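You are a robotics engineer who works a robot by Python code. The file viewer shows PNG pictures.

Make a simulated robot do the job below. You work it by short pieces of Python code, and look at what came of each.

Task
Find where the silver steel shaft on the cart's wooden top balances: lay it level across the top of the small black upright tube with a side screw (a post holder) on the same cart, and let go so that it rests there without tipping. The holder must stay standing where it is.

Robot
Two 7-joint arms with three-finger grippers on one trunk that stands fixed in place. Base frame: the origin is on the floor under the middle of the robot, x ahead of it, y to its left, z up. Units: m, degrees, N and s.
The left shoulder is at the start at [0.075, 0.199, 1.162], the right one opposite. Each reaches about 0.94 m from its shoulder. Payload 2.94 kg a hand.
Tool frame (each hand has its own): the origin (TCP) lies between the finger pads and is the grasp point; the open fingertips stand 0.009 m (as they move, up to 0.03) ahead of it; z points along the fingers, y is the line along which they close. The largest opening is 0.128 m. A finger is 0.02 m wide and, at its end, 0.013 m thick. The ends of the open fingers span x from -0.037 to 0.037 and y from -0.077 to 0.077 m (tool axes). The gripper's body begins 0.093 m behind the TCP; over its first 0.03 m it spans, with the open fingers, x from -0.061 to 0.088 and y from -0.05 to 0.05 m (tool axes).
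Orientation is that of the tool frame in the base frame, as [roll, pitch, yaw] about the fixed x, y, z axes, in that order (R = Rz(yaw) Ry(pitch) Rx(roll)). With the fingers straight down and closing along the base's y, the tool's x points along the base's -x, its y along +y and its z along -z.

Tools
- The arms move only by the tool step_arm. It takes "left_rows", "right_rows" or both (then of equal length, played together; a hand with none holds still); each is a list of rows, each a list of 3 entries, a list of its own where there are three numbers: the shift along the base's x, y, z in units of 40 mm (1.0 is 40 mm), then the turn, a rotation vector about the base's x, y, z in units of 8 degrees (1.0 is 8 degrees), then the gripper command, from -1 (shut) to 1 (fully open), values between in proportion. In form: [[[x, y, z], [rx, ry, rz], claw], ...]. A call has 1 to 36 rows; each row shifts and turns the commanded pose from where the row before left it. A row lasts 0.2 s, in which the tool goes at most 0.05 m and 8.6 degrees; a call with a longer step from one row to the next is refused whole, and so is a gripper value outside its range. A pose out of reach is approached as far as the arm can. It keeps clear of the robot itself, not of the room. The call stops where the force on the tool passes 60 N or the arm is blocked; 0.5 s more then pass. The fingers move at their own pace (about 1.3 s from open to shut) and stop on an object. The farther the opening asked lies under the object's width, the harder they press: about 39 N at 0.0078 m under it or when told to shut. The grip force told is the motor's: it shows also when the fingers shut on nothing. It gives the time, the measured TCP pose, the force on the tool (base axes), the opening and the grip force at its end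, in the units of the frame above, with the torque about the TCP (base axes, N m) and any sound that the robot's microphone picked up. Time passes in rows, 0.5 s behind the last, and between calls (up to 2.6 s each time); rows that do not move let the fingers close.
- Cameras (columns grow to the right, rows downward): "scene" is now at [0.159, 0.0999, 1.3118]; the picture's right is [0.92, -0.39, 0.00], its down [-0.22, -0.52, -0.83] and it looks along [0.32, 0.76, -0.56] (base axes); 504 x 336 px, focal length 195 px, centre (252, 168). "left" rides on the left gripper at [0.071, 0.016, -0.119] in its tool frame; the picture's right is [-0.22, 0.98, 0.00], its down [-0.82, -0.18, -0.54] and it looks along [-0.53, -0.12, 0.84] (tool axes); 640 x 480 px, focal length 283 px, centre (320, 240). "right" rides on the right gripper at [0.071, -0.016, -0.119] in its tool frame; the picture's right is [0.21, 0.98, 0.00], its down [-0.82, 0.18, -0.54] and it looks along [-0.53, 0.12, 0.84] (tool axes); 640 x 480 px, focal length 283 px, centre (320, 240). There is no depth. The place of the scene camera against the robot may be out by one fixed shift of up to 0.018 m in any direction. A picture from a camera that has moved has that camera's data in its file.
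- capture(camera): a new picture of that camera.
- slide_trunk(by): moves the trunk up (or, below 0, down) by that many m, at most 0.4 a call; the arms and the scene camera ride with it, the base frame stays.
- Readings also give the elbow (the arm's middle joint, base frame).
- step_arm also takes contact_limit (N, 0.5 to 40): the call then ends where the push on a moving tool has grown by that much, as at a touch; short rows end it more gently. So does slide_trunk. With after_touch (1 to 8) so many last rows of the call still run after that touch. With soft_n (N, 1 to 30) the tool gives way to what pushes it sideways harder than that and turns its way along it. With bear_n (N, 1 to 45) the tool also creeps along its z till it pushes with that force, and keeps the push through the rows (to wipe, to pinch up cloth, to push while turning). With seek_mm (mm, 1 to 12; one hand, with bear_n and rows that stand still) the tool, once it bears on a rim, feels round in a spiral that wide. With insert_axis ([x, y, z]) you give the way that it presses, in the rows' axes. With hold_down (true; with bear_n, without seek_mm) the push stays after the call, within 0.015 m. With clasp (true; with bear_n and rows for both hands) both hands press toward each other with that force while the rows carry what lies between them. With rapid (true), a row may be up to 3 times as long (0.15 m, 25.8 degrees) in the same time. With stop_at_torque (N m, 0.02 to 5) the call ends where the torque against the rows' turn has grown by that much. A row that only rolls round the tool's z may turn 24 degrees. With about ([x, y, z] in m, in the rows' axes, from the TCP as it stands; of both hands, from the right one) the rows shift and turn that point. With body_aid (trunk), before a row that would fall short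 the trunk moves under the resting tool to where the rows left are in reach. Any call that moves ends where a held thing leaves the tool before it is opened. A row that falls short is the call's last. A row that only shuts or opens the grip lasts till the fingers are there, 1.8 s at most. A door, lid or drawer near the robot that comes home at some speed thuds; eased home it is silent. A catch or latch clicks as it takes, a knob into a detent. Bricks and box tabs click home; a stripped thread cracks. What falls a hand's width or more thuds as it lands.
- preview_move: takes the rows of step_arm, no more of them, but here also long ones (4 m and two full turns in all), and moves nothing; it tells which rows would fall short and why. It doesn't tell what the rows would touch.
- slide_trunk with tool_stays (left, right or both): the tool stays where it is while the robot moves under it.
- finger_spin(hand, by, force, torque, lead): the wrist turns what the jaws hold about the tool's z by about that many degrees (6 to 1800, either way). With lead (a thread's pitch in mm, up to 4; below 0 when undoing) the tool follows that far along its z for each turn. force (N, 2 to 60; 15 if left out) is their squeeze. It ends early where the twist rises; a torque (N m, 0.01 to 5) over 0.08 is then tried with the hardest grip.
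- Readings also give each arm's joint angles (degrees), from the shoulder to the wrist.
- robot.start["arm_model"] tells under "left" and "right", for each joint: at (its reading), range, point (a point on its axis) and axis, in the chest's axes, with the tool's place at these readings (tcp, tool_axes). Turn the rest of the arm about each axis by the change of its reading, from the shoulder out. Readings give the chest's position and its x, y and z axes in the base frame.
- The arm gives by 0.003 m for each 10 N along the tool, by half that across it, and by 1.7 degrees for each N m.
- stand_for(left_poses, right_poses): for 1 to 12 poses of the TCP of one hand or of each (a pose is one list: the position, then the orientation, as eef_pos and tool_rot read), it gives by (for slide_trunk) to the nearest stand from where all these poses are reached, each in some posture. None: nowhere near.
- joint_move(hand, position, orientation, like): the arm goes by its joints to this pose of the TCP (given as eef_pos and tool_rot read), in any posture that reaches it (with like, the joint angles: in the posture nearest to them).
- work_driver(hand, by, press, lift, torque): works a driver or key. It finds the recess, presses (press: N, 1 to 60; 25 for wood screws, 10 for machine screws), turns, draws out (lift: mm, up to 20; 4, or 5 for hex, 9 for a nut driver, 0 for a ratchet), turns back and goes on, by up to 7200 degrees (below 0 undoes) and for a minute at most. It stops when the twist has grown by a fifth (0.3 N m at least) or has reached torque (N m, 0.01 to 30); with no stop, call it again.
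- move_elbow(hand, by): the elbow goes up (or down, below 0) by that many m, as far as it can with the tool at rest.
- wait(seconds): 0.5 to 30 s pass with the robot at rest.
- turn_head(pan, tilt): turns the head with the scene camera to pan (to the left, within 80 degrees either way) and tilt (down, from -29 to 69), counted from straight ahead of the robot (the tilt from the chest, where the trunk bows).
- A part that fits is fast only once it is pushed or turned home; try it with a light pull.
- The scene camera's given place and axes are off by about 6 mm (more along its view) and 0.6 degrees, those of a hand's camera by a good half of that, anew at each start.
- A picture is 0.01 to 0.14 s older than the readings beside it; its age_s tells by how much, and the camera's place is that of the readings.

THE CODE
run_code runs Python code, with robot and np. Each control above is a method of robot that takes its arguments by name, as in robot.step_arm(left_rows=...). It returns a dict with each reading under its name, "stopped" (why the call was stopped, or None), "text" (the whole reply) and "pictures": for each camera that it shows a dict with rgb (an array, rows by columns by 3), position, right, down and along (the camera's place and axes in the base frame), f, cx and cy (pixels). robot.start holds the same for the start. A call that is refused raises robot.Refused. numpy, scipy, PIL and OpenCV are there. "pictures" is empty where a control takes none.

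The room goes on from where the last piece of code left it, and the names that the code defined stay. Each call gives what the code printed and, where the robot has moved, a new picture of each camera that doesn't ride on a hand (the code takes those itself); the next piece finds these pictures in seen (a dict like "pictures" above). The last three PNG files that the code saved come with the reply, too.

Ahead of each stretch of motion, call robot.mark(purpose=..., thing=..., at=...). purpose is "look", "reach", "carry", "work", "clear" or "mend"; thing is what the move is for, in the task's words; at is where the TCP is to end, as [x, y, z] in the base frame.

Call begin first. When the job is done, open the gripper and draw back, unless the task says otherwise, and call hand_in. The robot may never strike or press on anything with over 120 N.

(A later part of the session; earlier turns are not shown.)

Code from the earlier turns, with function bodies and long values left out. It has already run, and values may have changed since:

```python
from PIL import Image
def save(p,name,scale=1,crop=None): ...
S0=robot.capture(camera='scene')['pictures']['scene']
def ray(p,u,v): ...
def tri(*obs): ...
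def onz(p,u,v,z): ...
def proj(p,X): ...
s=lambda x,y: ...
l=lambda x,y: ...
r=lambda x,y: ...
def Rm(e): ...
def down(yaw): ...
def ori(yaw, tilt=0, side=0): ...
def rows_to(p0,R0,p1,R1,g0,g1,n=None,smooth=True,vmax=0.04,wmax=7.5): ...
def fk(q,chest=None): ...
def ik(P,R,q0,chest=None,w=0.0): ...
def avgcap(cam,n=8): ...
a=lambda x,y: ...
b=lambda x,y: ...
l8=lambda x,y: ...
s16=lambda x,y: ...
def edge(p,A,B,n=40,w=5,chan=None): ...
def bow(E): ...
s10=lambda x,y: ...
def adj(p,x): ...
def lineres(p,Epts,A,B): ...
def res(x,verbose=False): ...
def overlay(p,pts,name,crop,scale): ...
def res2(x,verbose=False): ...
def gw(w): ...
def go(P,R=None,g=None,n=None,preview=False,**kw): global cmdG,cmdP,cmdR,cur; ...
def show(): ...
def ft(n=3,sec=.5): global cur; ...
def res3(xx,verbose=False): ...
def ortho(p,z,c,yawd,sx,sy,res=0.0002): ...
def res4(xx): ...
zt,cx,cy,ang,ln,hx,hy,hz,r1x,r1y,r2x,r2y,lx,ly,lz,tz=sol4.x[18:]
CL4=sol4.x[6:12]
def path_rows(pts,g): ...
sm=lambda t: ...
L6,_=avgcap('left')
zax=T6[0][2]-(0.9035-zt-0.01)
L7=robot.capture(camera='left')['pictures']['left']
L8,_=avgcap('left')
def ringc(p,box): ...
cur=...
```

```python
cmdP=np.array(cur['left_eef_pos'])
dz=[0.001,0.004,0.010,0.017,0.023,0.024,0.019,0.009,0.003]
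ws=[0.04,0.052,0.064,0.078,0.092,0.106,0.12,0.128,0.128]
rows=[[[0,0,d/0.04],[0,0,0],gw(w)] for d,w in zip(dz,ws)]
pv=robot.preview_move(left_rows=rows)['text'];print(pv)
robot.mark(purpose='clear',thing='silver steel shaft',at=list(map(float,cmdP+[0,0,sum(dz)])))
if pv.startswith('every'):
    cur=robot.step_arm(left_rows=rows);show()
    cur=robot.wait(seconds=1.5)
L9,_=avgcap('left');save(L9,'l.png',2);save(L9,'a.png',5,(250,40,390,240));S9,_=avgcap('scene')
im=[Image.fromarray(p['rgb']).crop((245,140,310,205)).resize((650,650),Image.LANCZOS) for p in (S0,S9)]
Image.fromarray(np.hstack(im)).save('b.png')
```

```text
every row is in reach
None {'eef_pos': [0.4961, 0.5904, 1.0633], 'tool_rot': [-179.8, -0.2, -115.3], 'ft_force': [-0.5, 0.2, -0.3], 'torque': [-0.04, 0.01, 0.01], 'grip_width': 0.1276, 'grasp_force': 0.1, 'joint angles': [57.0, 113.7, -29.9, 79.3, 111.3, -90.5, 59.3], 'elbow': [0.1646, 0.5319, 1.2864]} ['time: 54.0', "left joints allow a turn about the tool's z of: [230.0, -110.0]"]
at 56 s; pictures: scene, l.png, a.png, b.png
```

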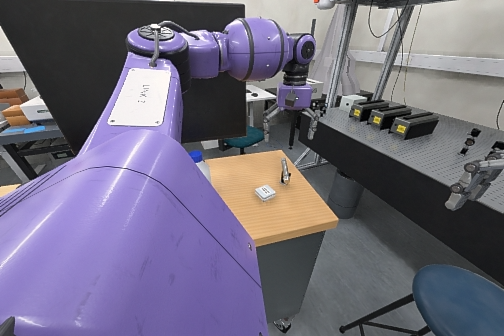

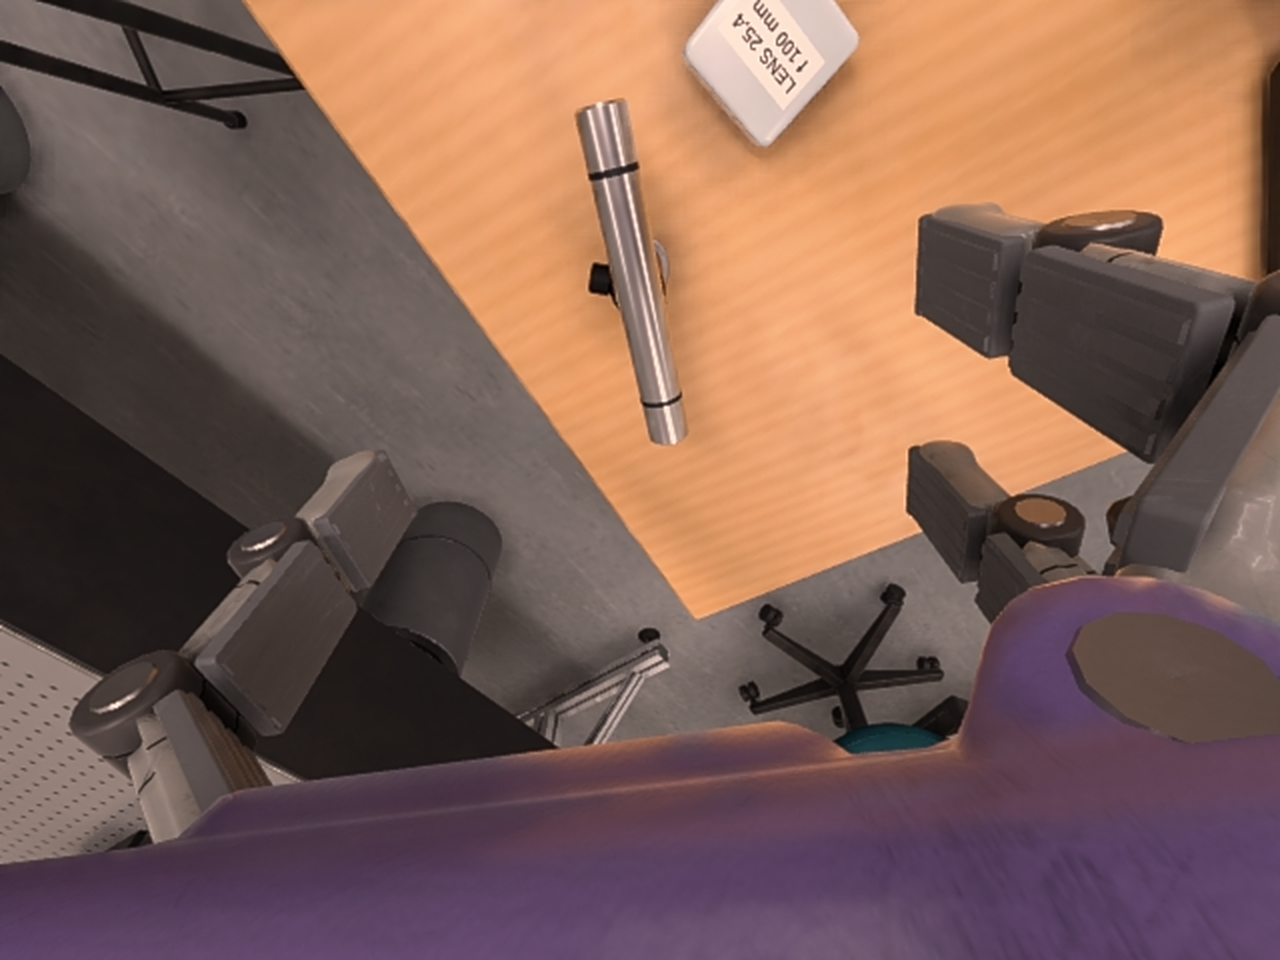

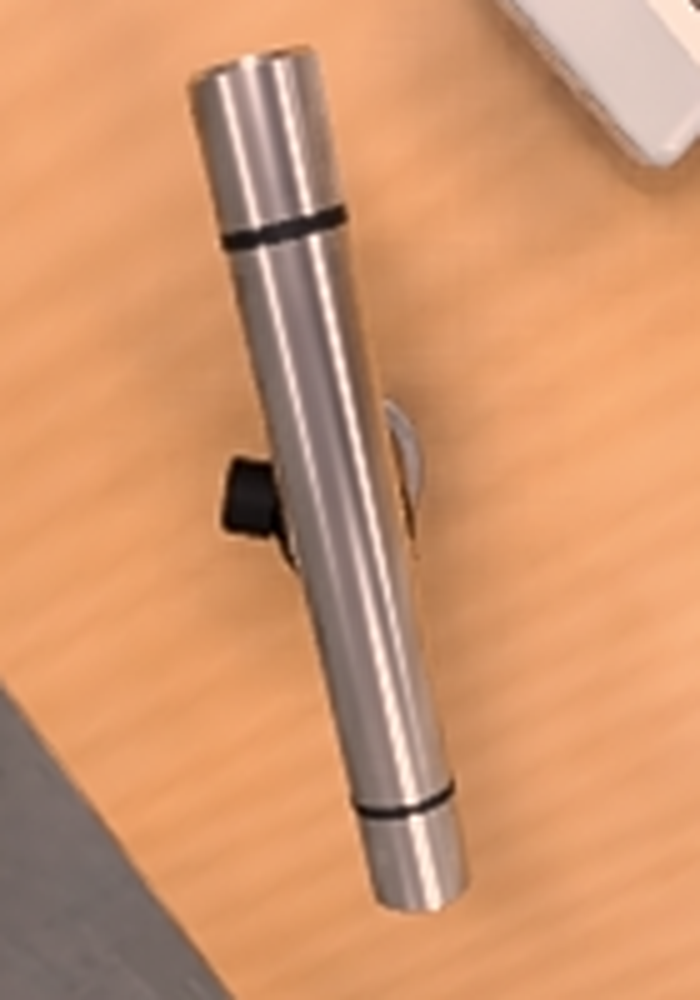

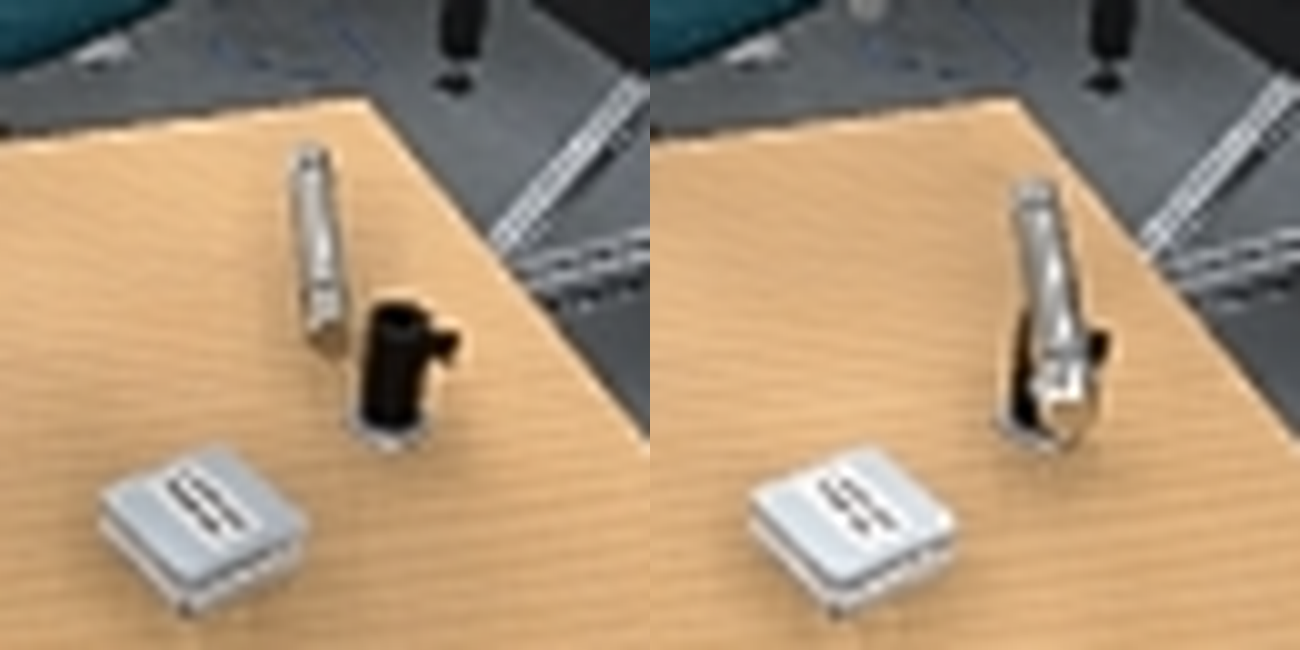

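Request:
hand_in()

```text
Handed in.
```

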